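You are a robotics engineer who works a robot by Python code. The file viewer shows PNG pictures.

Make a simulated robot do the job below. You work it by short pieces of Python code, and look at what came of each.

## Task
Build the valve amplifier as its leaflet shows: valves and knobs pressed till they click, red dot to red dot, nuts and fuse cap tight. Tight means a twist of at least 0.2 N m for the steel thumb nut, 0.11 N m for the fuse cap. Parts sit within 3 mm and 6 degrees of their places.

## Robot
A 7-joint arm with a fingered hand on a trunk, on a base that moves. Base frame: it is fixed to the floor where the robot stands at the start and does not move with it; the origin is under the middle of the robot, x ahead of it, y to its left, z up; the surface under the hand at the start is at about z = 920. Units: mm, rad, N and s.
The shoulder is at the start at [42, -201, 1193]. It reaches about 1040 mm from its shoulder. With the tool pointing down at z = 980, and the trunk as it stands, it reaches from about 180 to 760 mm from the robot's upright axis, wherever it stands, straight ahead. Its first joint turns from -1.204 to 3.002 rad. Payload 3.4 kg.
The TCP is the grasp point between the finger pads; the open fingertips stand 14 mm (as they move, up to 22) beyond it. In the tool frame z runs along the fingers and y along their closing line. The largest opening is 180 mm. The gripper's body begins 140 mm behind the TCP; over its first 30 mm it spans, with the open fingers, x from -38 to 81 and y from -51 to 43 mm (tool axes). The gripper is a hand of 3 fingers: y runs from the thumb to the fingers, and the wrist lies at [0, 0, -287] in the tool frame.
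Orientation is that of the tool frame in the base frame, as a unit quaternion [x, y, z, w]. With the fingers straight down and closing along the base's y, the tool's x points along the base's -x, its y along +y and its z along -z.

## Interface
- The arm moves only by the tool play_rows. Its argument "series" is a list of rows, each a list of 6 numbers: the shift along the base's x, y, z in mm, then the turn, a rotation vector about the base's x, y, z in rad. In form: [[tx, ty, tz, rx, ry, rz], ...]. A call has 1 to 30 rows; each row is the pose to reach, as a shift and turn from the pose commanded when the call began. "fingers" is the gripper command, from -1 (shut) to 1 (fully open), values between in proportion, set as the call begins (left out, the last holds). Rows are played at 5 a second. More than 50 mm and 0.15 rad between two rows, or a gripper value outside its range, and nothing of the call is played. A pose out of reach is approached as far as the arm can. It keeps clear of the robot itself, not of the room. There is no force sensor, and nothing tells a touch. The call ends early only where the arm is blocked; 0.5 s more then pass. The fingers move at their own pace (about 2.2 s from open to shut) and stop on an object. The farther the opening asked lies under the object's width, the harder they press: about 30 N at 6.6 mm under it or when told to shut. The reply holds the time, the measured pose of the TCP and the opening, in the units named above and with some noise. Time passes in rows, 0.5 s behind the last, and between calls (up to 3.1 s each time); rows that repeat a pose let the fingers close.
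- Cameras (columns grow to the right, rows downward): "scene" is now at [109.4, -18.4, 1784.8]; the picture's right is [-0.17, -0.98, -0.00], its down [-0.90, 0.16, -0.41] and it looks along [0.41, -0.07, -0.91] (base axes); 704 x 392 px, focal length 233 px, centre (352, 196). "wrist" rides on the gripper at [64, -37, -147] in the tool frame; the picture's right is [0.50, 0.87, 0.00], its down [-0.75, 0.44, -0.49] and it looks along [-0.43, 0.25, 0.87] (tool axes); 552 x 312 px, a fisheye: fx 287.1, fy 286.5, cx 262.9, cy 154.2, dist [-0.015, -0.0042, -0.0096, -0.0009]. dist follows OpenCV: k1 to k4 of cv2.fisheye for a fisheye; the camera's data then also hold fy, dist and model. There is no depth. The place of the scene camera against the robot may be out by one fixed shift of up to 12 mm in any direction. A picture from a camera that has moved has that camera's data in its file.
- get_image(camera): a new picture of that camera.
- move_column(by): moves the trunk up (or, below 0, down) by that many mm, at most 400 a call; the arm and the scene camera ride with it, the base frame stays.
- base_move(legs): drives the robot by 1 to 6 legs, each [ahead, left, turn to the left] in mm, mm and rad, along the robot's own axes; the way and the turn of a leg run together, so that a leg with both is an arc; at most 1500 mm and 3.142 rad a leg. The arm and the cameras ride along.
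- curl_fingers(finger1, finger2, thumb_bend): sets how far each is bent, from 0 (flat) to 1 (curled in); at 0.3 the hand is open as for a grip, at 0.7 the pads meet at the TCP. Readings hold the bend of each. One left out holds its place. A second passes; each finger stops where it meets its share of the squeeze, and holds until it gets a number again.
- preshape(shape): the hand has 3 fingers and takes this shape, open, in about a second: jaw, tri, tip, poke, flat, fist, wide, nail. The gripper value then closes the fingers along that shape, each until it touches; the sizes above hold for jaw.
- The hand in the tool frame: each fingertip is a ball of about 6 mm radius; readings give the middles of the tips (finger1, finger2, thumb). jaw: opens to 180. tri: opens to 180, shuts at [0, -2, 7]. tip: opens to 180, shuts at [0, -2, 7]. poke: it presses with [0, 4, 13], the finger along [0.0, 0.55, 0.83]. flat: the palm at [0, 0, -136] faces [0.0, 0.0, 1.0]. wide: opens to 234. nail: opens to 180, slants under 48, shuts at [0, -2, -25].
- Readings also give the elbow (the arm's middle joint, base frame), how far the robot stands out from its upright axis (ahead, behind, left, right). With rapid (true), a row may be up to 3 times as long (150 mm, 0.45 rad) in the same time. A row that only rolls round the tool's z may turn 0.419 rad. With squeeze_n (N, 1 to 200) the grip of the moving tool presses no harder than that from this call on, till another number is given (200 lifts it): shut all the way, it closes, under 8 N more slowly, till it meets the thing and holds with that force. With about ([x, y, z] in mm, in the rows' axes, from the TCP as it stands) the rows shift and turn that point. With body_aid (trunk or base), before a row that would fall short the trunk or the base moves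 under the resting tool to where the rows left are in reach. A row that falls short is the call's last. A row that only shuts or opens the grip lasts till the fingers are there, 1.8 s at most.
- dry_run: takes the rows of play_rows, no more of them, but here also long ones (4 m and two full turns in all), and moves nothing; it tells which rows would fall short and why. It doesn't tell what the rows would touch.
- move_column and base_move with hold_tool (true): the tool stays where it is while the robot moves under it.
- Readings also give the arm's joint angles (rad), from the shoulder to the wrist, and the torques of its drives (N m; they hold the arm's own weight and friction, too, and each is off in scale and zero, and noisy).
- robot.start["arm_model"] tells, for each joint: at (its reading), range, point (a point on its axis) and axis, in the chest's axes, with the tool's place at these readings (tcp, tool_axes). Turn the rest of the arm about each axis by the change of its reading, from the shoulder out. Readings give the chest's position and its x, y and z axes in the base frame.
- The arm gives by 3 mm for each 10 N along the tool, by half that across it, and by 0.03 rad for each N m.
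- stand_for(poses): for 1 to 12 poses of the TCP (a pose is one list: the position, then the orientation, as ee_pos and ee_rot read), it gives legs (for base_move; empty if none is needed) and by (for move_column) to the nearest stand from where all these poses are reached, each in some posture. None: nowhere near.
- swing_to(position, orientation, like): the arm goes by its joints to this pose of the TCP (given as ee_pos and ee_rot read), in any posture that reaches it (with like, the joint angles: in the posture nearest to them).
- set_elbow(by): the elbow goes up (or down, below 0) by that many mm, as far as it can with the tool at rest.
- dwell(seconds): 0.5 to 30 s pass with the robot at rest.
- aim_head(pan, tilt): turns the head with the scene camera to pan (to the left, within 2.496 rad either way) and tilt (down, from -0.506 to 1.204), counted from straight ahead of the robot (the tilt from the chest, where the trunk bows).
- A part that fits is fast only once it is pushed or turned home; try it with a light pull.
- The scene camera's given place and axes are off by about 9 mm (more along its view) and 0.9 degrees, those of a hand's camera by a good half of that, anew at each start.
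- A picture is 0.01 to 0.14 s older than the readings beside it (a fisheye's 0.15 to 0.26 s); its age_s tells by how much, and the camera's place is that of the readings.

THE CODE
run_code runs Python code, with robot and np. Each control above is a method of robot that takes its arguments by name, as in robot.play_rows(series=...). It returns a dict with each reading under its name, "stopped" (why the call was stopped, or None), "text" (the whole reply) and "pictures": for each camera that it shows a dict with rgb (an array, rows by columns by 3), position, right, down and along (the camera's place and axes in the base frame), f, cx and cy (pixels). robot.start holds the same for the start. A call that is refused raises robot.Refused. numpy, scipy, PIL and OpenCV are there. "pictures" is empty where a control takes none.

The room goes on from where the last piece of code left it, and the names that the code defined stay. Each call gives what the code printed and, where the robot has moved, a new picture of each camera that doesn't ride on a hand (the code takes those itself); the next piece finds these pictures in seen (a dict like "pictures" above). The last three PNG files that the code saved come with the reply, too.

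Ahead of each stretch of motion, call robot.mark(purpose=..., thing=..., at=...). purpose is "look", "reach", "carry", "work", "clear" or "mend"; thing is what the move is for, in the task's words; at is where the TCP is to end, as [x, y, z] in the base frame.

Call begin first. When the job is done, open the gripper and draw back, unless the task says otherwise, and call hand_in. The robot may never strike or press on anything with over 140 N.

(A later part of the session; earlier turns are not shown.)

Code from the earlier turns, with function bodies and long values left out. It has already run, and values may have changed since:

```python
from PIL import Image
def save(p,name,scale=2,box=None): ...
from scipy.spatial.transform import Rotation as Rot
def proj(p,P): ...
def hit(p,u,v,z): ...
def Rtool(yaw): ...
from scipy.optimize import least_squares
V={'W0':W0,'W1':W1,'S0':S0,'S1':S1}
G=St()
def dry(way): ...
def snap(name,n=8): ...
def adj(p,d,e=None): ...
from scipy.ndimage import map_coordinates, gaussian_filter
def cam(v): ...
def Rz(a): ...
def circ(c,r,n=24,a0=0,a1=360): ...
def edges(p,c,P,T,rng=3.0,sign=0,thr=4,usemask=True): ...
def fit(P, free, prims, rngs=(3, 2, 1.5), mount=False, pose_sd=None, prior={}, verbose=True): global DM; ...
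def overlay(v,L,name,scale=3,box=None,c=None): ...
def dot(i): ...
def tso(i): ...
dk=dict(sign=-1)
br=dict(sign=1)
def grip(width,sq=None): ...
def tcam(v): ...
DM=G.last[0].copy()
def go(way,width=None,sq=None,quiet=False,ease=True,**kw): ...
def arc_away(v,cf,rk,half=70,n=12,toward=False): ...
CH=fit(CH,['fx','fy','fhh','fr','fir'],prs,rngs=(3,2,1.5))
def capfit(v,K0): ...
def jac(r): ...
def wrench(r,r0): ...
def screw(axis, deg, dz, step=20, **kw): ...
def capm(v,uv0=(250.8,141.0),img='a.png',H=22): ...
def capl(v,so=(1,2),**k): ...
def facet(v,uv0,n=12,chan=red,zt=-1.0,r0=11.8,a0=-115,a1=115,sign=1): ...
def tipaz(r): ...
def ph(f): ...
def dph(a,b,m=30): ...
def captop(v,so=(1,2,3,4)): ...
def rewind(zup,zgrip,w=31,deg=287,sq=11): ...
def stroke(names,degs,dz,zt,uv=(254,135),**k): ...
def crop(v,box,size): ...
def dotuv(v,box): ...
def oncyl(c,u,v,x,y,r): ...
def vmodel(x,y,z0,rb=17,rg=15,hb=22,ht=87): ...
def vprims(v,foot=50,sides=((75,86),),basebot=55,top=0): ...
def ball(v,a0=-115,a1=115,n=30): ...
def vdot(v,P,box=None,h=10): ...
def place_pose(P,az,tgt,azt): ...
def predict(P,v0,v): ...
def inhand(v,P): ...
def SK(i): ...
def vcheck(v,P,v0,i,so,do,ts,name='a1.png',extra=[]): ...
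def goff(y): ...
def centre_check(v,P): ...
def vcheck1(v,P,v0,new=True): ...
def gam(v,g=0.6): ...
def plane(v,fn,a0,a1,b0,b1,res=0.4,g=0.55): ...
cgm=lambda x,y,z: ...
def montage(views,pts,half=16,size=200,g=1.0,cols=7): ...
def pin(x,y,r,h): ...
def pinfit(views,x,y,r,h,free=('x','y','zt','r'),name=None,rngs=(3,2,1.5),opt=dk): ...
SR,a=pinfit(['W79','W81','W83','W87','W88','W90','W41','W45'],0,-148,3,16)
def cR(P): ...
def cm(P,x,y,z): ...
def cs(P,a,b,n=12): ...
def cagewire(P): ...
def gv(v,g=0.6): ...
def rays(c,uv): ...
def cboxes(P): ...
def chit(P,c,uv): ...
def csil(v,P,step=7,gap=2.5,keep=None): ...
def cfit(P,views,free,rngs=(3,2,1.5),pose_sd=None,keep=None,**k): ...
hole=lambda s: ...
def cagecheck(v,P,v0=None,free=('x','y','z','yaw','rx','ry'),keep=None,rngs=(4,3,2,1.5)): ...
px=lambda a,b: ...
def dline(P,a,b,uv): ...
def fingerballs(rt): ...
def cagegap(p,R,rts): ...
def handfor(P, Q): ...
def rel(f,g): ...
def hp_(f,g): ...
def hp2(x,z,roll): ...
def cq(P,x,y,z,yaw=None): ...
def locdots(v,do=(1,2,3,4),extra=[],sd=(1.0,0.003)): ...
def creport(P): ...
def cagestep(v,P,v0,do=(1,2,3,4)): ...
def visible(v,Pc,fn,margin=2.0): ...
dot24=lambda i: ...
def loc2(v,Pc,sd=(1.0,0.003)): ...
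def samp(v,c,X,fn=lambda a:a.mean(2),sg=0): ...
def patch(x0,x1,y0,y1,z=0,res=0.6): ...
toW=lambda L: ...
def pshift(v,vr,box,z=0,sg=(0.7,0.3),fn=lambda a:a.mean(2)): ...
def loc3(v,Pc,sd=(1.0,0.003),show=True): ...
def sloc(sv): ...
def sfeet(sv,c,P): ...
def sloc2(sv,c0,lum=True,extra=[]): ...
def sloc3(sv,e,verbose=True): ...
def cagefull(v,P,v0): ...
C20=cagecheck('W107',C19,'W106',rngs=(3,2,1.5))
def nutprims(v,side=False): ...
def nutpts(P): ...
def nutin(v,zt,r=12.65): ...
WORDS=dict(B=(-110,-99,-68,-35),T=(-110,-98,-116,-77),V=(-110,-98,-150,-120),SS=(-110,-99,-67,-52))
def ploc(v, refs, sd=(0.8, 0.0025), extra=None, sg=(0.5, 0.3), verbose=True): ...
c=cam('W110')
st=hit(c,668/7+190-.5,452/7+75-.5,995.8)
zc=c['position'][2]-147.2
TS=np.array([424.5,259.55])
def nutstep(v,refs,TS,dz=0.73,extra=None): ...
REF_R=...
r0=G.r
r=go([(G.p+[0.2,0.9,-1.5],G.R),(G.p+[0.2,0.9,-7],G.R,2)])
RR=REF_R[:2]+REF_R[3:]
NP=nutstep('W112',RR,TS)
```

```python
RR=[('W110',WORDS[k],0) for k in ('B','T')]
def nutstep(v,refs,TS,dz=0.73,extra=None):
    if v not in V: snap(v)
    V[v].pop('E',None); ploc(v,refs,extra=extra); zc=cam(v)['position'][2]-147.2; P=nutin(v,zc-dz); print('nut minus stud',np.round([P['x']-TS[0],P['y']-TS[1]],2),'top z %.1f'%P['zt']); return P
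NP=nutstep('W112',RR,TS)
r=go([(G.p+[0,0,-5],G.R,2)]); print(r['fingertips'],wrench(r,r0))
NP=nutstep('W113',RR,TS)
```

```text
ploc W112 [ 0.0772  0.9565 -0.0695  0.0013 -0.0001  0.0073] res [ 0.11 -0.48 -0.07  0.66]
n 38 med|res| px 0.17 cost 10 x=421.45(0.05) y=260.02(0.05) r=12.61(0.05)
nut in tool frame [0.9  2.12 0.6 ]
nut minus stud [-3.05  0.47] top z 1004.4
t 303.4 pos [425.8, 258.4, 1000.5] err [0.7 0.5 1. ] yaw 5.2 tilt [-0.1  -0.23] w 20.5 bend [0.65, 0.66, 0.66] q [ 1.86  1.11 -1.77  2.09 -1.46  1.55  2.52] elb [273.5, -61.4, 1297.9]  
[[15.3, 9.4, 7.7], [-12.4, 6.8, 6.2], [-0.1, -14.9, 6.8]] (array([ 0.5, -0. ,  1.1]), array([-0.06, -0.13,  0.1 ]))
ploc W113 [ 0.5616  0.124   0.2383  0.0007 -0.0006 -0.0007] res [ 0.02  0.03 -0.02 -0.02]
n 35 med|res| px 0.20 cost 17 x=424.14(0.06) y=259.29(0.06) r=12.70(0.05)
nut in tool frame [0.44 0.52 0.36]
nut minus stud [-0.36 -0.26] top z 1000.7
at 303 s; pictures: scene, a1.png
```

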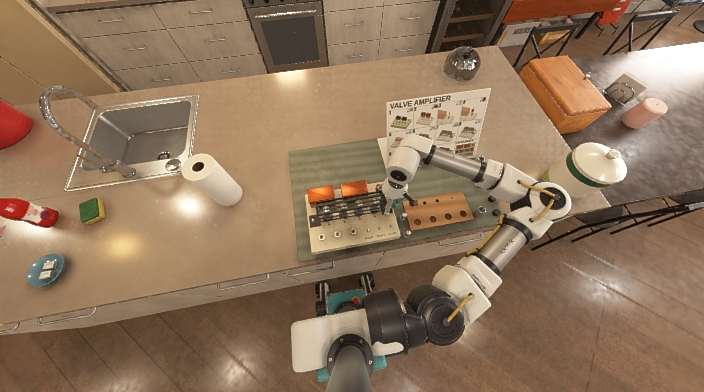

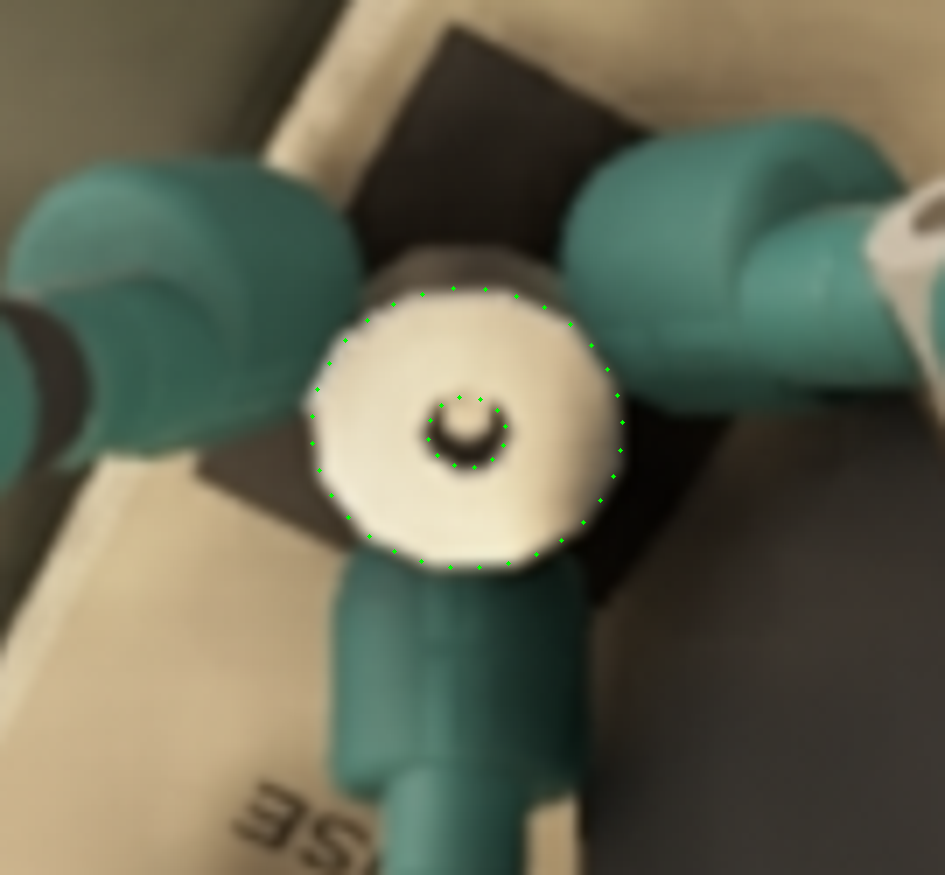

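```python
r=go([(G.p+[0,0,-3.5],G.R,2)]); print(r['fingertips'],wrench(r,r0))
NP=nutstep('W114',RR,TS)
def holezoom(vs,name='a2.png'):
    Image.fromarray(np.hstack([crop(v,(228,104,288,164),(480,480)) for v in vs])).save(name)
holezoom(['W112','W113','W114'])
```

```text
t 304.8 pos [425.1, 258.2, 998.9] err [-0.   0.3  2.9] yaw 5.2 tilt [ 0.01 -0.23] w 21.0 bend [0.65, 0.67, 0.66] q [ 1.86  1.1  -1.76  2.09 -1.46  1.55  2.52] elb [275.0, -58.6, 1292.3]  
[[15.1, 7.4, 7.0], [-11.4, 7.8, 6.0], [-0.1, -14.9, 6.8]] (array([-0.4, -1.5,  8.2]), array([-1.92,  0.54,  0.01]))
ploc W114 [ 0.9415 -5.5126 21.5519  0.001  -0.0006 -0.0003] res [ 8.96  0.17 -5.79 -0.12]
n 39 med|res| px 0.20 cost 18 x=424.50(0.06) y=252.91(0.05) r=12.84(0.05)
nut in tool frame [  0.2   -5.42 -20.87]
nut minus stud [-0.   -6.64] top z 1020.7
at 305 s; pictures: scene, a1.png, a2.png
```

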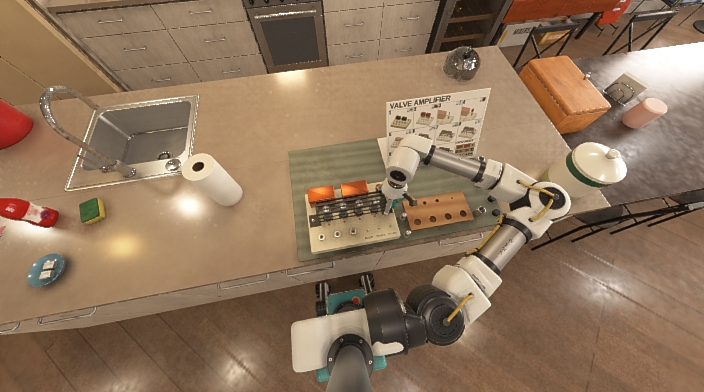

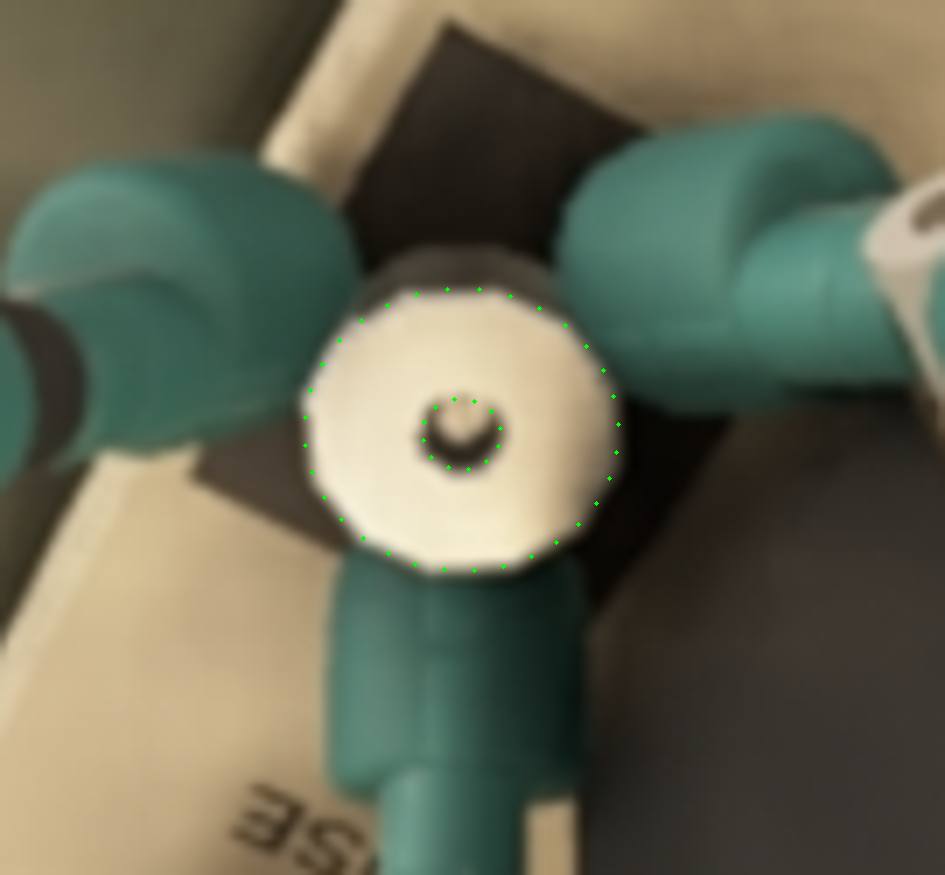

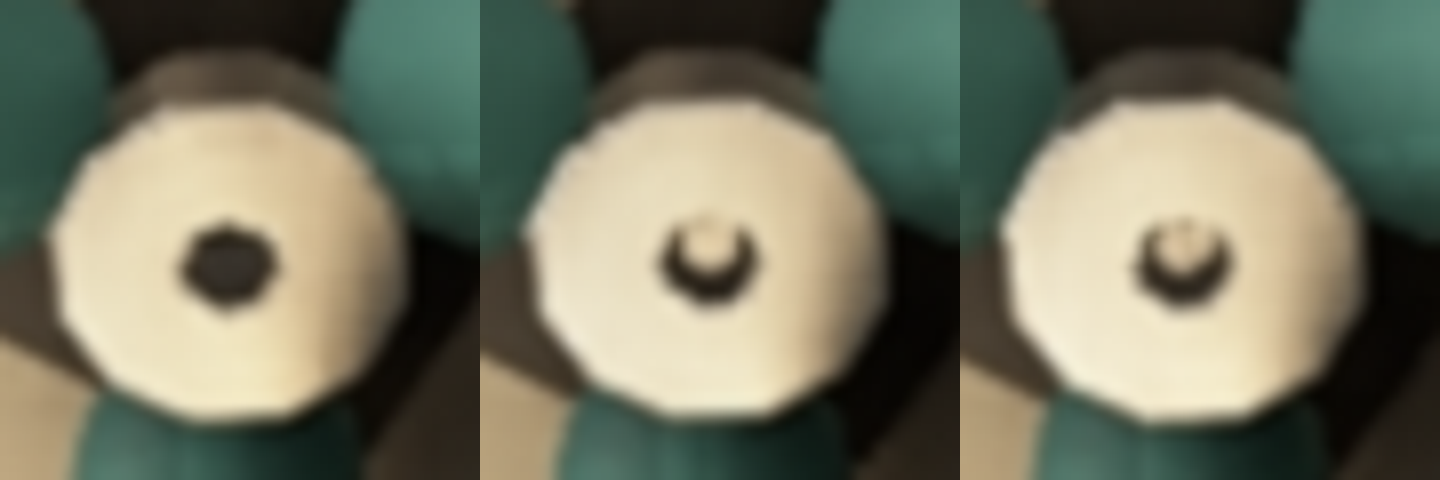

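```python
def fchain(rt):
    f=lambda a:np.interp(rt,[6.5,20.6,53,96],a)
    return [(rt,7,6.3),(f([35,46.3,70.8,102]),f([-23,-23,-27.6,-32]),7.5),(f([52,59,72.6,90]),f([-70,-72,-79,-85]),10),(30,-150,9)]
def hand3(rts,pad=False):
    out=[]
    for k,(az,rt) in enumerate(zip((30,150,270),rts)):
        ch=np.array(fchain(rt)); ca,sa=np.cos(np.radians(az)),np.sin(np.radians(az))
        for i in range(3):
            for t in np.linspace(0,1,8):
                a,b,c=ch[i]*(1-t)+ch[i+1]*t
                if 0<t<1: c=6.5 if i==0 else 8
                out.append([a*ca,a*sa,b,c,k,i+t])
        if pad:
            d=ch[1,:2]-ch[0,:2]; d/=np.linalg.norm(d); n=np.array([-d[1],d[0]])
            for s in (8,15): a,b=ch[0,:2]+d*s+n*4.5; out.append([a*ca,a*sa,b,11,k,0.3])
    out+=[[64,-37,-160,24,3,0],[0,0,-185,48,3,0]]; return np.array(out)
def dbox(L,lo,hi): return np.linalg.norm(np.maximum(0,np.maximum(np.array(lo)-L,L-np.array(hi))),axis=1)
def dcyl(L,x,y,r,h): return np.hypot(np.maximum(0,np.hypot(L[:,0]-x,L[:,1]-y)-r),np.maximum(0,L[:,2]-h))
toC=lambda X:(np.atleast_2d(X)-[CH['x'],CH['y'],CH['z']])@Rz(CH['yaw'])
OC=dict(chassis=lambda L:dbox(L,(-120,-170,-49),(120,170,0)),mat=lambda L:L[:,2]+49,cage=lambda L:dbox(L,(-24.7,-122.1,0),(24.7,122.1,122)),feet=lambda L:dbox(L,(-24.7,-163,0),(24.7,163,2.5)),
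 covR=lambda L:dbox(L,(55,-80,0),(109,20,58.5)),covL=lambda L:dbox(L,(55,50,0),(109,150,58.5)),cap=lambda L:dcyl(L,82,-128,12,38))
for i,y in enumerate((-50,-95,-140)): OC['shaft%d'%i]=lambda L,y=y:dcyl(L,-77,y,3,16)
for i in range(3): OC['ts%d'%i]=lambda L,i=i:dcyl(L,-72,5+60*i,12.5,12)
for k,w in dict(sv1=(390,200),sv2=(314,198)).items(): OC[k]=lambda L,q=toC([*w,0])[0]:dcyl(L,q[0],q[1],11,12)
def clr(p,R,rts,pad=False,n=3,skip=()):
    h=hand3(rts,pad); L=toC(R.apply(h[:,:3])+p); d={k:float((f(L)-h[:,3]).min()) for k,f in OC.items() if k not in skip}; return [(k,round(d[k],1)) for k in sorted(d,key=d.get)[:n]]
ux,uy=Rz(CH['yaw'])[:,0],Rz(CH['yaw'])[:,1]
def tiltR(far,out,side):  # lean of the hand's top toward the far side / outward
    lean=ux*np.radians(far)+uy*side*np.radians(out); return Rot.from_rotvec(np.cross([0,0,1],lean))
TIP2=np.array([-83.2,48,7.]); TIP1=np.array([83.2,48,7.])
RC=tiltR(8,4,-1)*Rtool(5); NC=np.array([424.3,259.6,0])
print('now',clr(np.array([424.3,259.6,1000]),Rtool(5),(16,16,15)))
for z in (999.3,992):
  for a in range(0,360,60):
    tip=NC+[9.5*np.cos(np.radians(a)),9.5*np.sin(np.radians(a)),z+4]; print(z,a,clr(tip-RC.apply(TIP2),RC,(96,96,96)),clr(tip-RC.apply(TIP2),RC,(96,96,96),True,1))
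p=NC+[0,0,1010]-RC.apply(TIP2); print(p); dry([(G.p+[0,0,22],G.R),(p,RC)])
```

```text
now [('cage', 3.5), ('feet', 5.4), ('chassis', 7.9)]
999.3 0 [('feet', 15.7), ('chassis', 18.2), ('cage', 19.0)] [('cage', 13.4)]
999.3 60 [('cage', 10.4), ('feet', 15.7), ('chassis', 18.2)] [('cage', 4.8)]
999.3 120 [('cage', 9.6), ('feet', 15.7), ('chassis', 18.2)] [('cage', 4.0)]
999.3 180 [('feet', 15.7), ('cage', 17.4), ('chassis', 18.2)] [('cage', 11.8)]
999.3 240 [('feet', 15.7), ('chassis', 18.2), ('cage', 26.0)] [('feet', 15.7)]
999.3 300 [('feet', 15.7), ('chassis', 18.2), ('cage', 26.8)] [('feet', 15.7)]
992 0 [('feet', 8.4), ('chassis', 10.9), ('cage', 19.0)] [('feet', 8.4)]
992 60 [('feet', 8.4), ('cage', 10.4), ('chassis', 10.9)] [('cage', 4.8)]
992 120 [('feet', 8.4), ('cage', 9.6), ('chassis', 10.9)] [('cage', 4.0)]
992 180 [('feet', 8.4), ('chassis', 10.9), ('cage', 17.4)] [('feet', 8.4)]
992 240 [('feet', 8.4), ('chassis', 10.9), ('cage', 26.0)] [('feet', 8.4)]
992 300 [('feet', 8.4), ('chassis', 10.9), ('cage', 26.8)] [('feet', 8.4)]
[ 347.21128647  203.89484059 1025.14943766]
7 every row is in reach
fingertips at the last pose, as now bent (base frame): [[332.0, 212.0, 1021.0], [359.0, 214.0, 1018.0], [349.0, 190.0, 1017.0]]
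at 305 s; pictures: scene
```

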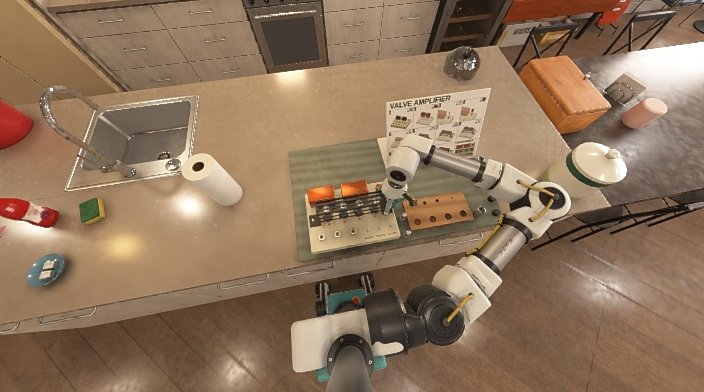

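```python
robot.mark(purpose='clear',thing='thumb nut',at=[float(G.p[0]),float(G.p[1]),1020])
r=go([(G.p+[0,0,2],G.R),(G.p+[0,0,2],G.R)],width=36,ease=False); print(r['fingertips'])
if r['width']<29: r=grip(36)
offc=np.array([0.8,1.0,0.3])
def cpose(a,z,rc=8.8,R=None,tip=None):
    R=R or RC; tip=TIPC if tip is None else tip
    return NC+[rc*np.cos(np.radians(a)),rc*np.sin(np.radians(a)),z]-R.apply(tip)-offc
TIPC=TIP2
p=cpose(35,1010)
robot.mark(purpose='reach',thing='thumb nut',at=[float(v) for v in p])
r=go([(G.p+[0,0,22],G.R,22)],ease=False,quiet=True)
r=go([(p+[8,5,4],RC,16),(p,RC,10)],width=180); print(r['fingertips'])
snap('W115'); save(gam('W115',0.7),'a1.png',2.5); save(gam('W115',0.7),'a2.png',9,(205,185,305,285))
```

```text
t 305.9 pos [424.5, 260.9, 999.3] err [-0.6  3.   1.3] yaw 5.3 tilt [ 0.01 -0.23] w 36.6 bend [0.62, 0.63, 0.62] q [ 1.86  1.1  -1.77  2.09 -1.46  1.55  2.52] elb [274.5, -57.8, 1292.1]  
[[21.4, 11.8, 7.1], [-18.9, 11.2, 6.9], [-0.1, -24.6, 7.9]]
t 308.5 pos [356.7, 208.5, 1023.7] err [ 3.1  0.6 -1.1] yaw 5.7 tilt [-8.16  3.16] w 179.7 bend [0.3, 0.3, 0.29] q [ 1.87  1.33 -1.72  2.16 -1.31  1.67  2.39] elb [201.9, -98.1, 1277.3]  
[[82.6, 49.1, 7.0], [-84.0, 48.4, 6.8], [0.0, -96.8, 6.7]]
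at 309 s; pictures: scene, a1.png, a2.png
```

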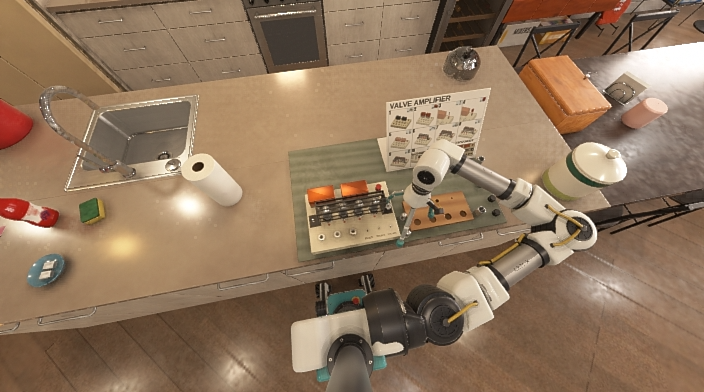

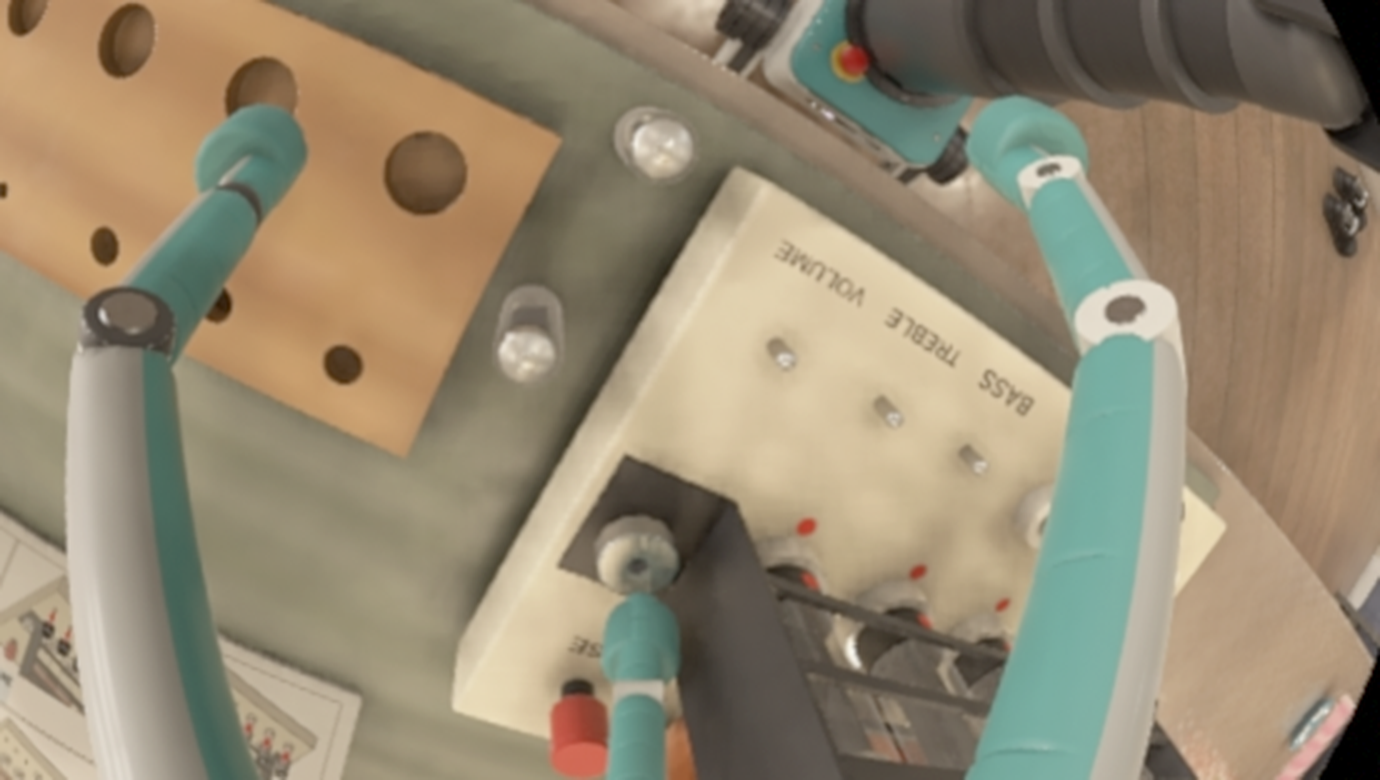

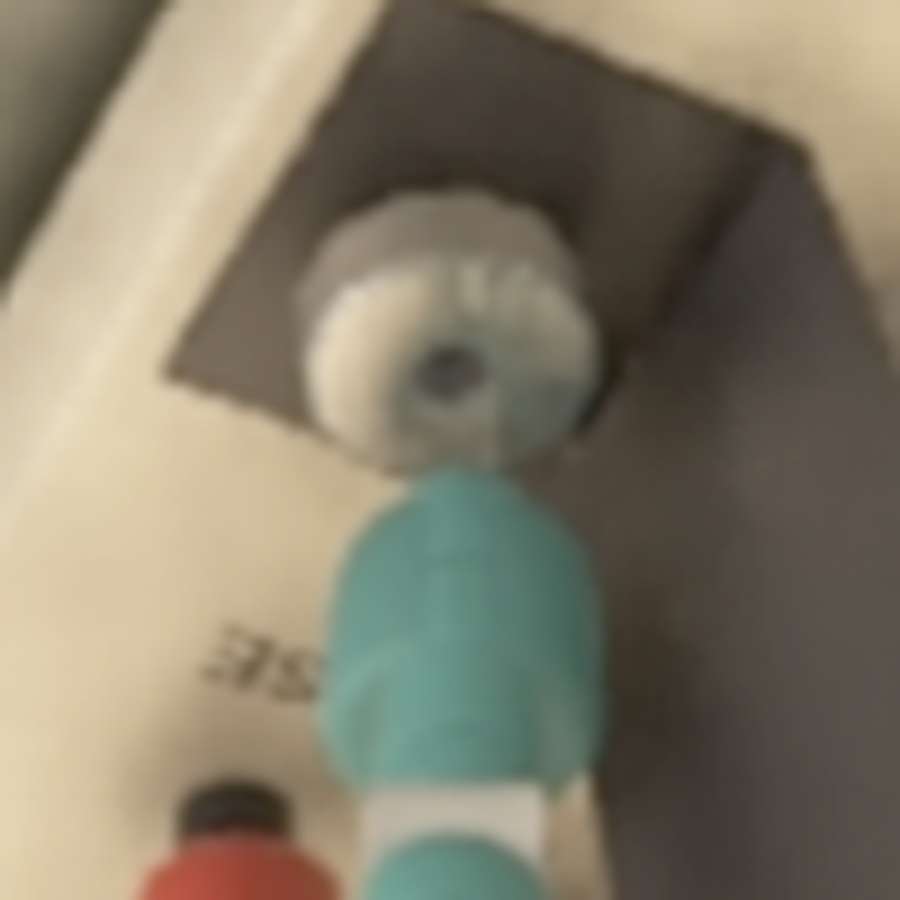

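```python
def pshift(v,vr,box,z=0,sg=(0.7,0.3),fn=lambda a:a.mean(2),R_=3.0):
    L,sh=patch(*box,z=z); ref=samp(vr,cam(vr),toW(L),fn,sg[1]); M=np.c_[np.ones(len(L)),L[:,:2]-L[:,:2].mean(0)]; Q,_=np.linalg.qr(M); ref=ref-Q@(Q.T@ref); ref/=np.linalg.norm(ref)
    g=fn(V[v]['rgb'].astype(float)); g=spline_filter(gaussian_filter(g,sg[0]) if sg[0] else g); c=cam(v)
    def sc(d):
        uv=proj(c,toW(L+[d[0],d[1],0])); a=map_coordinates(g,[uv[:,1],uv[:,0]],order=3,mode='nearest',prefilter=False); a=a-Q@(Q.T@a); return -a@ref/(np.linalg.norm(a)+1e-9)
    gr=[(x,y) for x in np.arange(-R_,R_+.1,0.75) for y in np.arange(-R_,R_+.1,0.75)]; d0=np.array(min(gr,key=sc))
    return minimize(sc,d0,method='Nelder-Mead',options=dict(xatol=0.01,fatol=1e-6,initial_simplex=[d0,d0+[.4,0],d0+[0,.4]])).x
from scipy.ndimage import spline_filter
from scipy.optimize import minimize
v='W115'; V[v].pop('E',None)
ploc(v,[('W103',WORDS[k],0) for k in ('SS','T','V')],extra=[(dot(1),dk),(dot(2),dk),(dot(3),dk)])
def nutside(v,P,free=('x','y','zt','zb','r')):
    pr=[(v,arc_away(v,lambda P:np.array([P['x'],P['y'],P['zb']]),'r',70,14,toward=True),br),(v,lambda P:circ([P['x'],P['y'],P['zt']],P['r'],32),{}),(v,lambda P:circ([P['x'],P['y'],P['zt']],3.2,12),dk)]
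    Q=fit(P,list(free),pr,rngs=(3,2,1.5)); return Q,pr
Q,pr=nutside(v,dict(x=424.2,y=260,zt=999.3,zb=989,r=12.6),('zt','zb','r'))
Q2,pr=nutside(v,Q,('x','y','zb','r'))
def tipw(v,tip):
    c=cam(v); tc=tcam(v); M=np.array([c['right'],c['down'],c['along']]).T@np.array([tc['right'],tc['down'],tc['along']]); return c['position']+M@(np.array(tip)-tc['position'])
tw=tipw(v,TIP2); print('tip',tw.round(1),'wanted',(NC+[8.8*np.cos(np.radians(35)),8.8*np.sin(np.radians(35)),1010]).round(1))
overlay(gv(v),[q[1](Q) for q in pr]+[tw,tw-[0,0,6]],'a2.png',9,(205,185,305,285))
```

```text
ploc W115 [ 1.5289  0.9044  0.1287  0.0015 -0.0016 -0.001 ] res [ 0.02  0.19 -0.04 -0.06 -0.02 -0.01]
n 54 med|res| px 0.59 cost 67 zt=999.49(0.16) zb=990.04(0.30) r=12.81(0.12)
n 54 med|res| px 0.18 cost 16 x=424.83(0.09) y=259.57(0.07) zb=989.90(0.23) r=12.89(0.07)
tip [ 433.1  265.9 1011. ] wanted [ 431.5  264.6 1010. ]
at 309 s; pictures: a2.png
```

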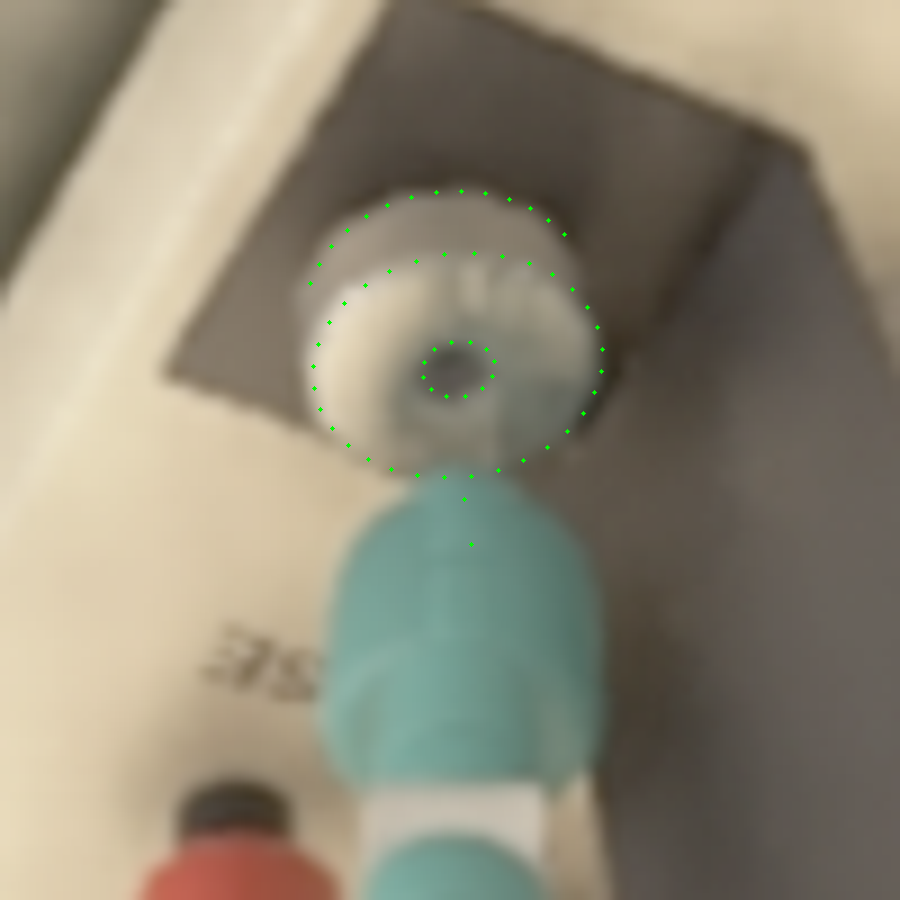

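```python
offc=np.array([1.5,1.0,0.8])
def crank(a0,deg,z0,z1,rc=9.0,step=24,pre=[]):
    n=int(np.ceil(deg/step)); fr=list(np.arange(1,n+1)/n)[:-1]+[1-0.25/n,1-0.02/n,1]
    way=pre+[(cpose(a0-deg*f,z0+(z1-z0)*f,rc),RC,49) for f in fr]
    r=go(way,ease=False); print(r['fingertips']); return r
def crankview(v,P,ref='W115',words=('B','T','V'),tip=None):
    snap(v); V[v].pop('E',None); ploc(v,[(ref,WORDS[k],0) for k in words],extra=[(dot(1),dk),(dot(2),dk)])
    Q=P
    def prims(Q): return [(v,lambda P:circ([P['x'],P['y'],P['zt']-9.6],P['r'],14,*(np.degrees(np.arctan2(*(V[v]['position'][:2]-[Q['x'],Q['y']])[::-1]))+np.array([-70,70]))),br),(v,lambda P:circ([P['x'],P['y'],P['zt']],P['r'],32),{})]
    best=None
    for dz in (0,-1.5,-3):
        Q=fit(dict(P,zt=P['zt']+dz),['zt'],prims(P),rngs=(2,1.5,1.2),verbose=False); c=cam(v); sc=0
        for q in prims(P):
            X,T=q[1](Q); m,n,ok=edges(V[v],c,X,T,rng=1.2,**q[2]); sc+=(ok&(abs(((proj(c,X)-m)*n).sum(1))<0.5)).sum()
        if best is None or sc>best[0]: best=(sc,Q)
    Q=best[1]; tw=tipw(v,TIPC); print('nut top %.2f'%Q['zt'],'inl',best[0],'tip rel',(tw-[Q['x'],Q['y'],Q['zt']]).round(1))
    m=proj(cam(v),np.array([[Q['x'],Q['y'],Q['zt']]]))[0].astype(int); box=(m[0]-35,m[1]-35,m[0]+35,m[1]+35)
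    a=overlay(gv(v),[q[1](Q) for q in prims(P)]+[tw],None,10,box); b=overlay(gv(v),[tw],None,10,box); Image.fromarray(np.hstack([a,b])).save('a1.png'); return Q
robot.mark(purpose='work',thing='thumb nut',at=[float(v) for v in cpose(50,1001.5)])
r0=G.r
r=crank(35,345,1002.6,1001.4,pre=[(cpose(35,1006,9),RC),(cpose(35,1002.6,9),RC)]); print(wrench(r,r0))
NQ=crankview('W116',Q2)
```

```text
t 312.9 pos [351.8, 208.6, 1022.2] err [ 0.3 -1.2  6.5] yaw 5.1 tilt [-6.36  4.31] w 179.1 bend [0.3, 0.34, 0.29] q [ 1.87  1.35 -1.73  2.19 -1.33  1.64  2.4 ] elb [188.5, -104.4, 1275.3]  
[[82.6, 49.1, 7.0], [-73.8, 46.0, 10.2], [0.0, -96.8, 6.7]]
(array([-0.9, -4.5, 14.4]), array([-4.09,  2.77,  0.41]))
ploc W116 [ 1.0868  1.2871  0.6915  0.0026 -0.0026 -0.0015] res [-0.02  0.05 -0.   -0.03  0.01 -0.  ]
nut top 999.11 inl 32 tip rel [ 5.5  4.6 11.6]
at 313 s; pictures: scene, a1.png
```

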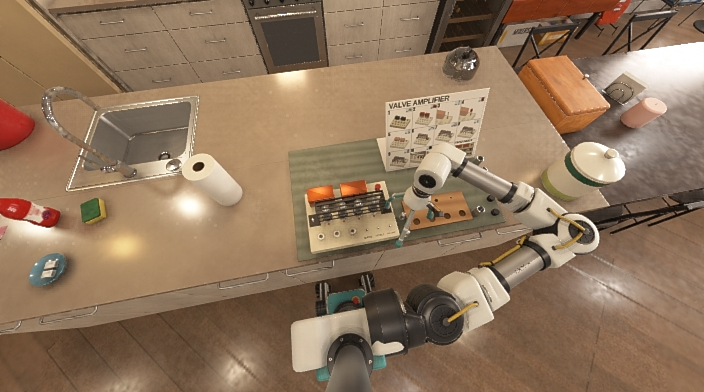

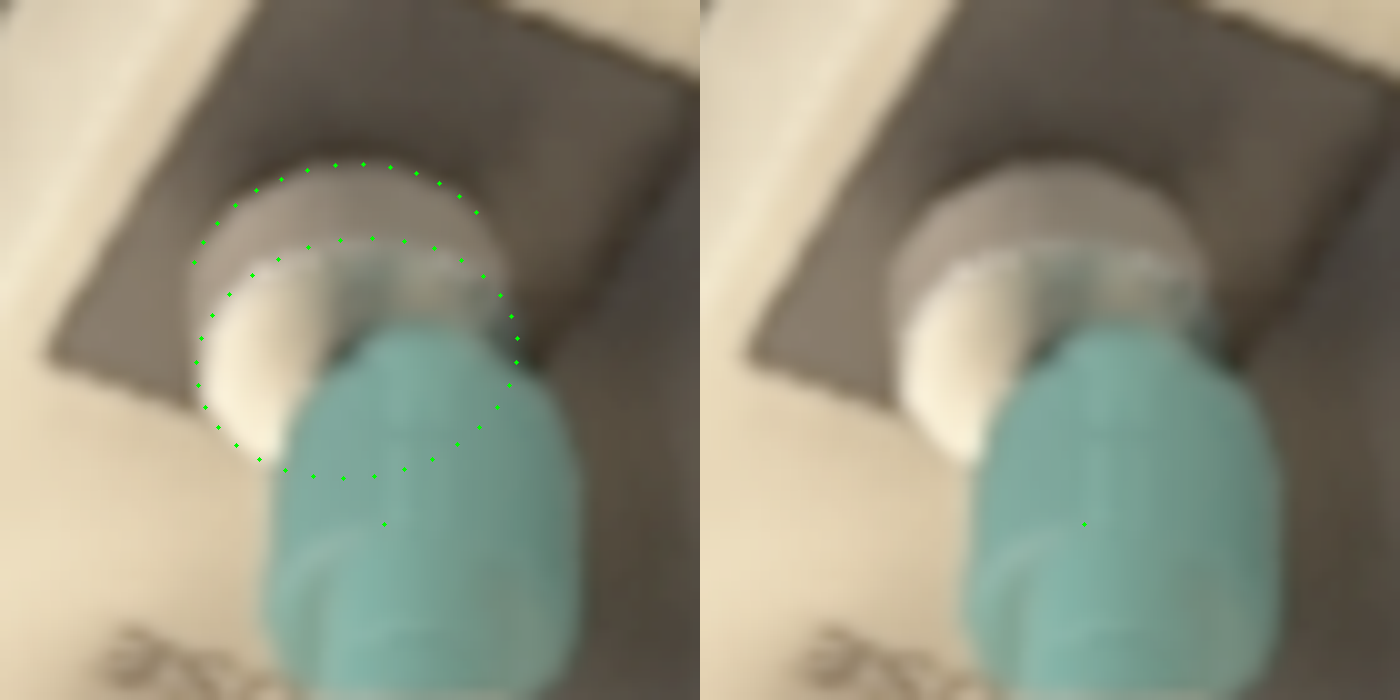

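```python
for v,t in (('W115',TIP2),('W116',np.array(G.r['fingertips'][1]))): print(v,(tipw(v,t)-[424.8,259.6,999.3]).round(1))
def phase(v,P,z=None,half=80,toward=True,sign=1):
    z=P['zt']-9.6 if z is None else z; c=cam(v); a0=np.degrees(np.arctan2(*(c['position'][:2]-[P['x'],P['y']])[::-1]))+(0 if toward else 180)
    A=np.linspace(a0-half,a0+half,int(half*1.2)); X,T=circ([P['x'],P['y'],z],P['r'],len(A),A[0]-(A[1]-A[0])/2,A[-1]+(A[1]-A[0])/2); m,n,ok=edges(V[v],c,X,T,rng=1.8,sign=sign,usemask=True)
    U=proj(c,X); Rr=(X-[P['x'],P['y'],z])/P['r']; dr=((m-U)*n).sum(1)/((proj(c,X+Rr)-U)*n).sum(1); a=np.radians(A)
    M=np.c_[np.ones(len(a)),np.cos(a),np.sin(a),np.cos(12*a),np.sin(12*a)]; w=np.linalg.lstsq(M[ok],dr[ok],rcond=None)[0]
    return round(float(np.degrees(np.arctan2(w[4],w[3]))/12%30),1),round(float(np.hypot(w[3],w[4])),3),int(ok.sum())
print(phase('W115',Q2),phase('W116',NQ))
save(gam('W116',0.7),'a1.png',2.5)
```

```text
W115 [ 8.3  6.3 11.7]
W116 [-4.   2.1  9. ]
(20.0, 0.154, 96) (16.7, 0.093, 96)
at 313 s; pictures: a1.png
```

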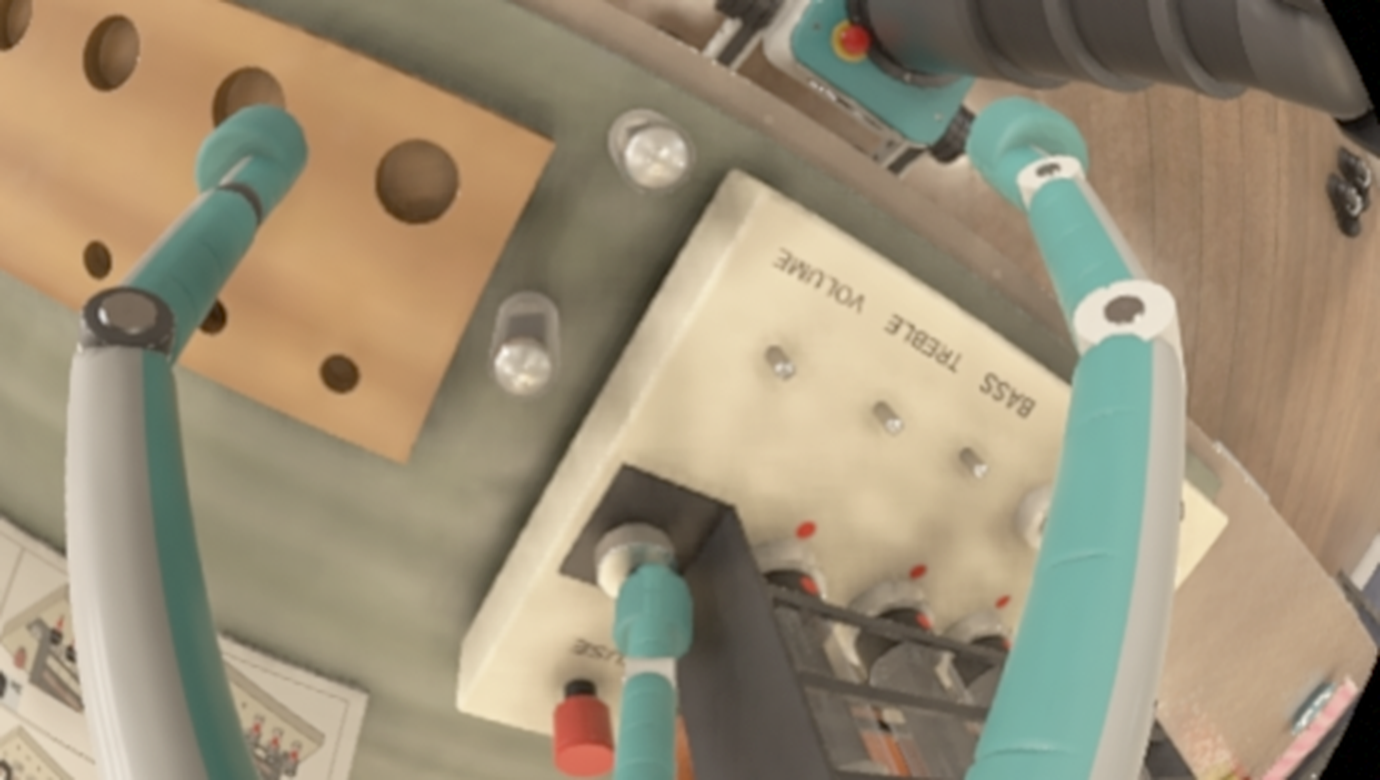

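```python
r=go([(G.p+[-2,-1,15],G.R,8)]); print(r['fingertips'])
RC=tiltR(-3,4,-1)*Rtool(5); offc=np.array([1.3,1.0,0.8]); NC=np.array([424.5,259.8,0])
for a in (40,0,-60,-120,-170,-210):
    print(a,clr(cpose(a,992,17.5)+offc,RC,(96,96,96),n=4),clr(cpose(a,992,17.5)+offc,RC,(96,96,96),True,1))
NQ=crankview('W117',Q2); print(phase('W115',Q2),phase('W117',NQ))
```

```text
t 314.1 pos [351.3, 208.9, 1030.6] err [ 1.8  0.1 -0.1] yaw 5.4 tilt [-8.26  3.17] w 180.2 bend [0.3, 0.29, 0.29] q [ 1.87  1.33 -1.72  2.17 -1.31  1.68  2.4 ] elb [199.5, -97.4, 1278.8]  
[[83.3, 47.0, 6.3], [-84.3, 49.0, 6.6], [0.0, -96.8, 6.7]]
40 [('feet', 4.4), ('chassis', 6.9), ('cage', 8.0), ('mat', 41.5)] [('cage', 2.4)]
0 [('feet', 4.4), ('chassis', 6.9), ('cage', 19.6), ('mat', 41.5)] [('feet', 4.4)]
-60 [('feet', 4.5), ('chassis', 6.9), ('cage', 33.9), ('sv2', 39.2)] [('feet', 4.5)]
-120 [('feet', 4.4), ('chassis', 6.9), ('cage', 32.4), ('sv1', 34.2)] [('feet', 4.4)]
-170 [('feet', 4.4), ('chassis', 6.9), ('cage', 19.6), ('mat', 41.5)] [('feet', 4.4)]
-210 [('feet', 4.4), ('chassis', 6.9), ('cage', 8.0), ('mat', 41.5)] [('cage', 2.4)]
ploc W117 [-0.6153  0.9743 -0.2992  0.0008  0.0003  0.0017] res [-0.08  0.03 -0.05  0.01  0.04 -0.03]
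nut top 999.79 inl 37 tip rel [ 1.8  7.  16.4]
(20.0, 0.154, 96) (16.0, 0.103, 95)
at 314 s; pictures: scene, a1.png
```

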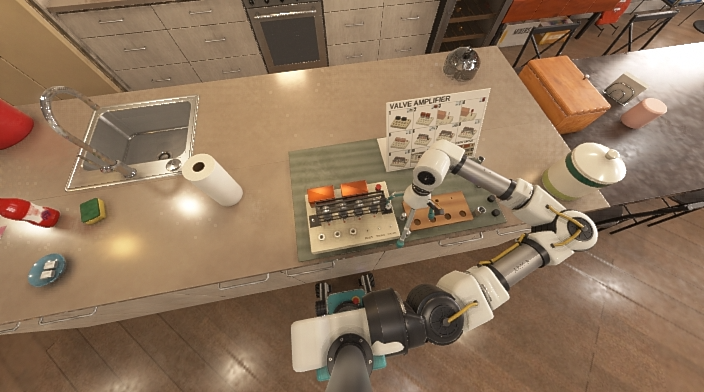

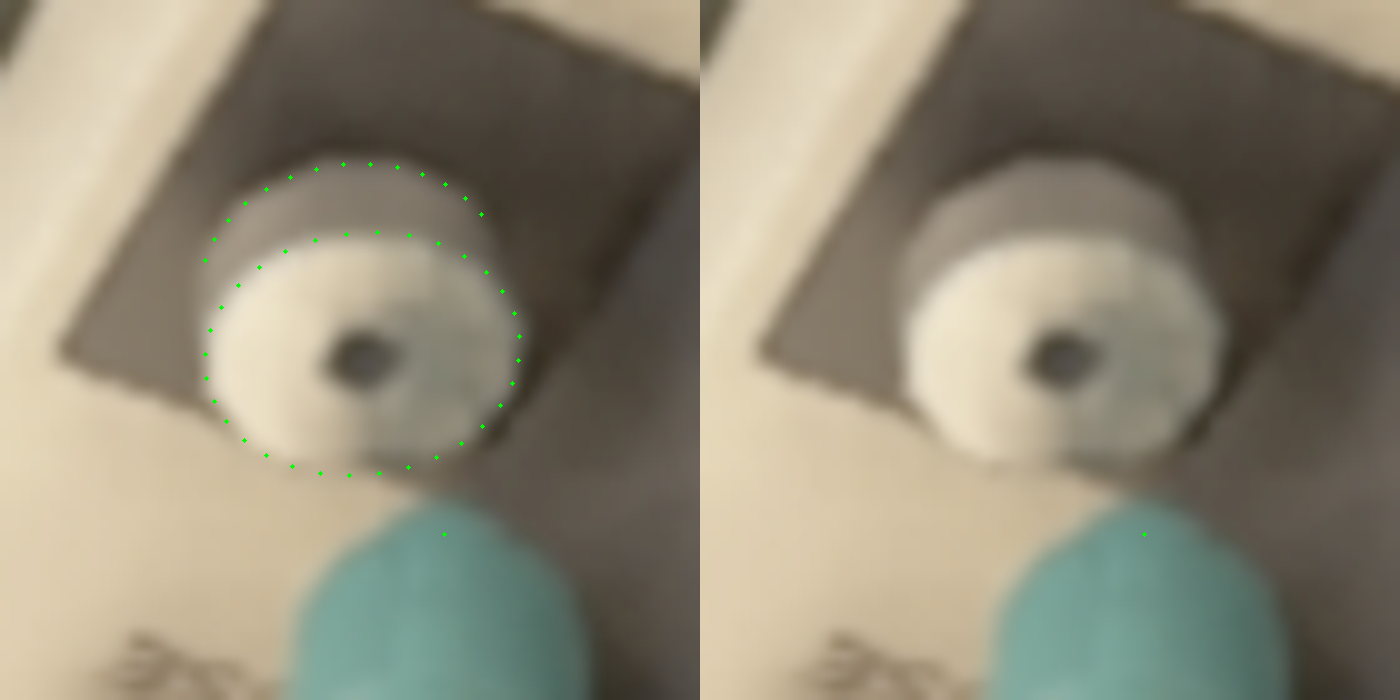

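```python
import inspect
print(G.p,G.R.as_quat(),TIP2,TIP1,NC,offc,Q2)
print({k:v for k,v in G.r.items() if k not in('pictures','text')})
v=snap('W118')
save(gam(v,0.7),'a1.png') if False else None
from PIL import Image
Image.fromarray(np.asarray(v['rgb']).astype(np.uint8)).resize((1104,624),Image.LANCZOS).save('a1.png')
```

```text
[ 349.49637495  208.78924058 1030.74943766] [-0.04348658  0.99600649  0.03178322 -0.07120262] [-83.2  48.    7. ] [83.2 48.   7. ] [424.5 259.8   0. ] [1.3 1.  0.8] {'x': np.float64(424.8251260736904), 'y': np.float64(259.5674186138707), 'zt': np.float64(999.4947750736718), 'zb': np.float64(989.8988121899164), 'r': np.float64(12.889710975662231)}
{'stopped': None, 't': 314.1, 'ee_pos': [351.3, 208.9, 1030.6], 'ee_rot': [-0.045, 0.996, 0.031, -0.071], 'width': 180.2, 'shape': 'jaw', 'bend': [0.3, 0.29, 0.29], 'fingertips': [[83.3, 47.0, 6.3], [-84.3, 49.0, 6.6], [0.0, -96.8, 6.7]], 'joint angles': [1.874, 1.33, -1.716, 2.169, -1.306, 1.681, 2.403], 'joint torques': [15.13, -3.15, 5.9, -2.11, 0.62, 0.16, 0.06], 'elbow': [199.5, -97.4, 1278.8], "joints allow a turn about the tool's z of": [0.524, -5.411], 'trunk travel left (down, up)': [-357.0, 185.0], 'robot x, y, heading': [9.0, 456.1, 0.074], 'stands out': [462.0, 279.0, 253.0, 648.0], 'chest position': [23.0, 449.6, 1253.7], 'chest axes': [[0.9969, 0.0709, -0.0334], [-0.0708, 0.9975, 0.0053], [0.0337, -0.003, 0.9994]], 'head pan, tilt': [-0.175, 1.141]}
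at 314 s; pictures: a1.png
```

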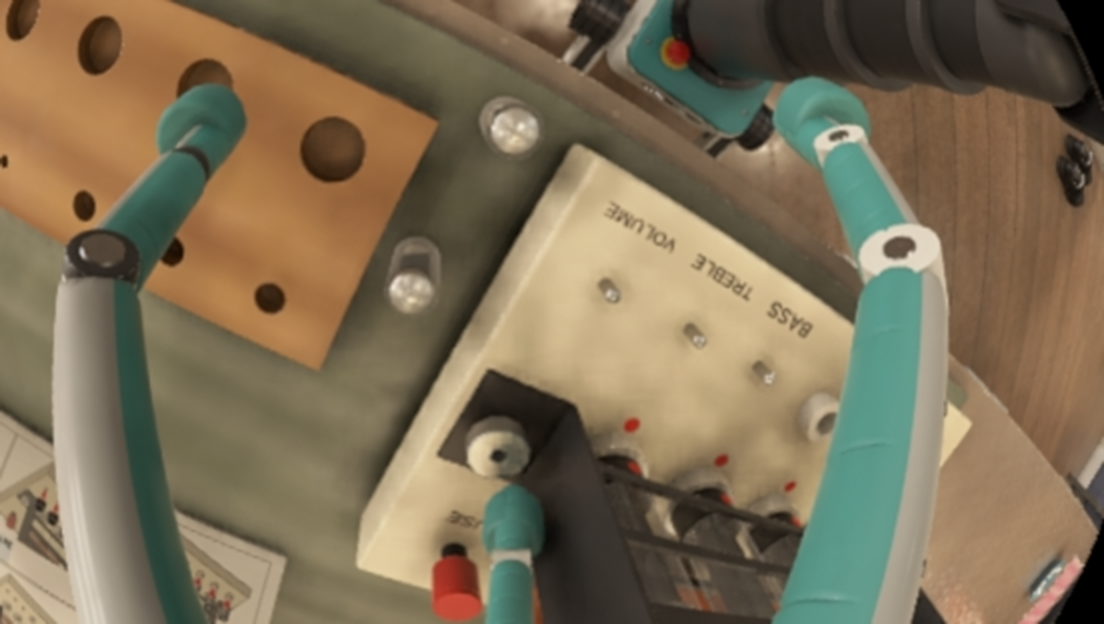

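```python
p_end=cpose(40,994.5,14.0)
robot.mark(purpose='work',thing='thumb nut',at=[float(x) for x in p_end])
way=[(cpose(45,1012,21),RC),(cpose(40,1003,22),RC,10),(cpose(40,994.5,22),RC,6),(p_end,RC,4)]
for p,R,*_ in way: print(clr(p+offc,R,(96,96,96)))
r0=G.r
r=go(way); print(r['fingertips'],r['bend'],r['joint torques'])
Q3=crankview('W119',Q2); print(phase('W119',Q3))
```

```text
[('cage', 4.6), ('feet', 24.4), ('chassis', 26.9)]
[('cage', 5.4), ('feet', 15.4), ('chassis', 17.9)]
[('cage', 5.4), ('feet', 6.9), ('chassis', 9.4)]
[('feet', 6.9), ('chassis', 9.4), ('cage', 10.0)]
t 316.1 pos [356.3, 214.9, 993.8] err [1.2 2.4 0.8] yaw 5.1 tilt [2.56 4.13] w 180.1 bend [0.3, 0.28, 0.29] q [ 1.83  1.42 -1.71  2.32 -1.49  1.52  2.45] elb [168.7, -110.8, 1268.3]  
[[83.3, 47.0, 6.3], [-87.0, 50.2, 5.7], [0.0, -96.8, 6.7]] [0.3, 0.28, 0.29] [13.06, -2.21, 5.28, -1.5, 0.7, 0.71, 0.09]
ploc W119 [ 1.0545  1.2582 -0.5878 -0.0001 -0.0007  0.0005] res [-0.03 -0.   -0.07  0.06  0.02 -0.01]
nut top 999.67 inl 33 tip rel [ 9.1 11.4 -5.1]
(15.3, 0.131, 96)
at 316 s; pictures: scene, a1.png
```

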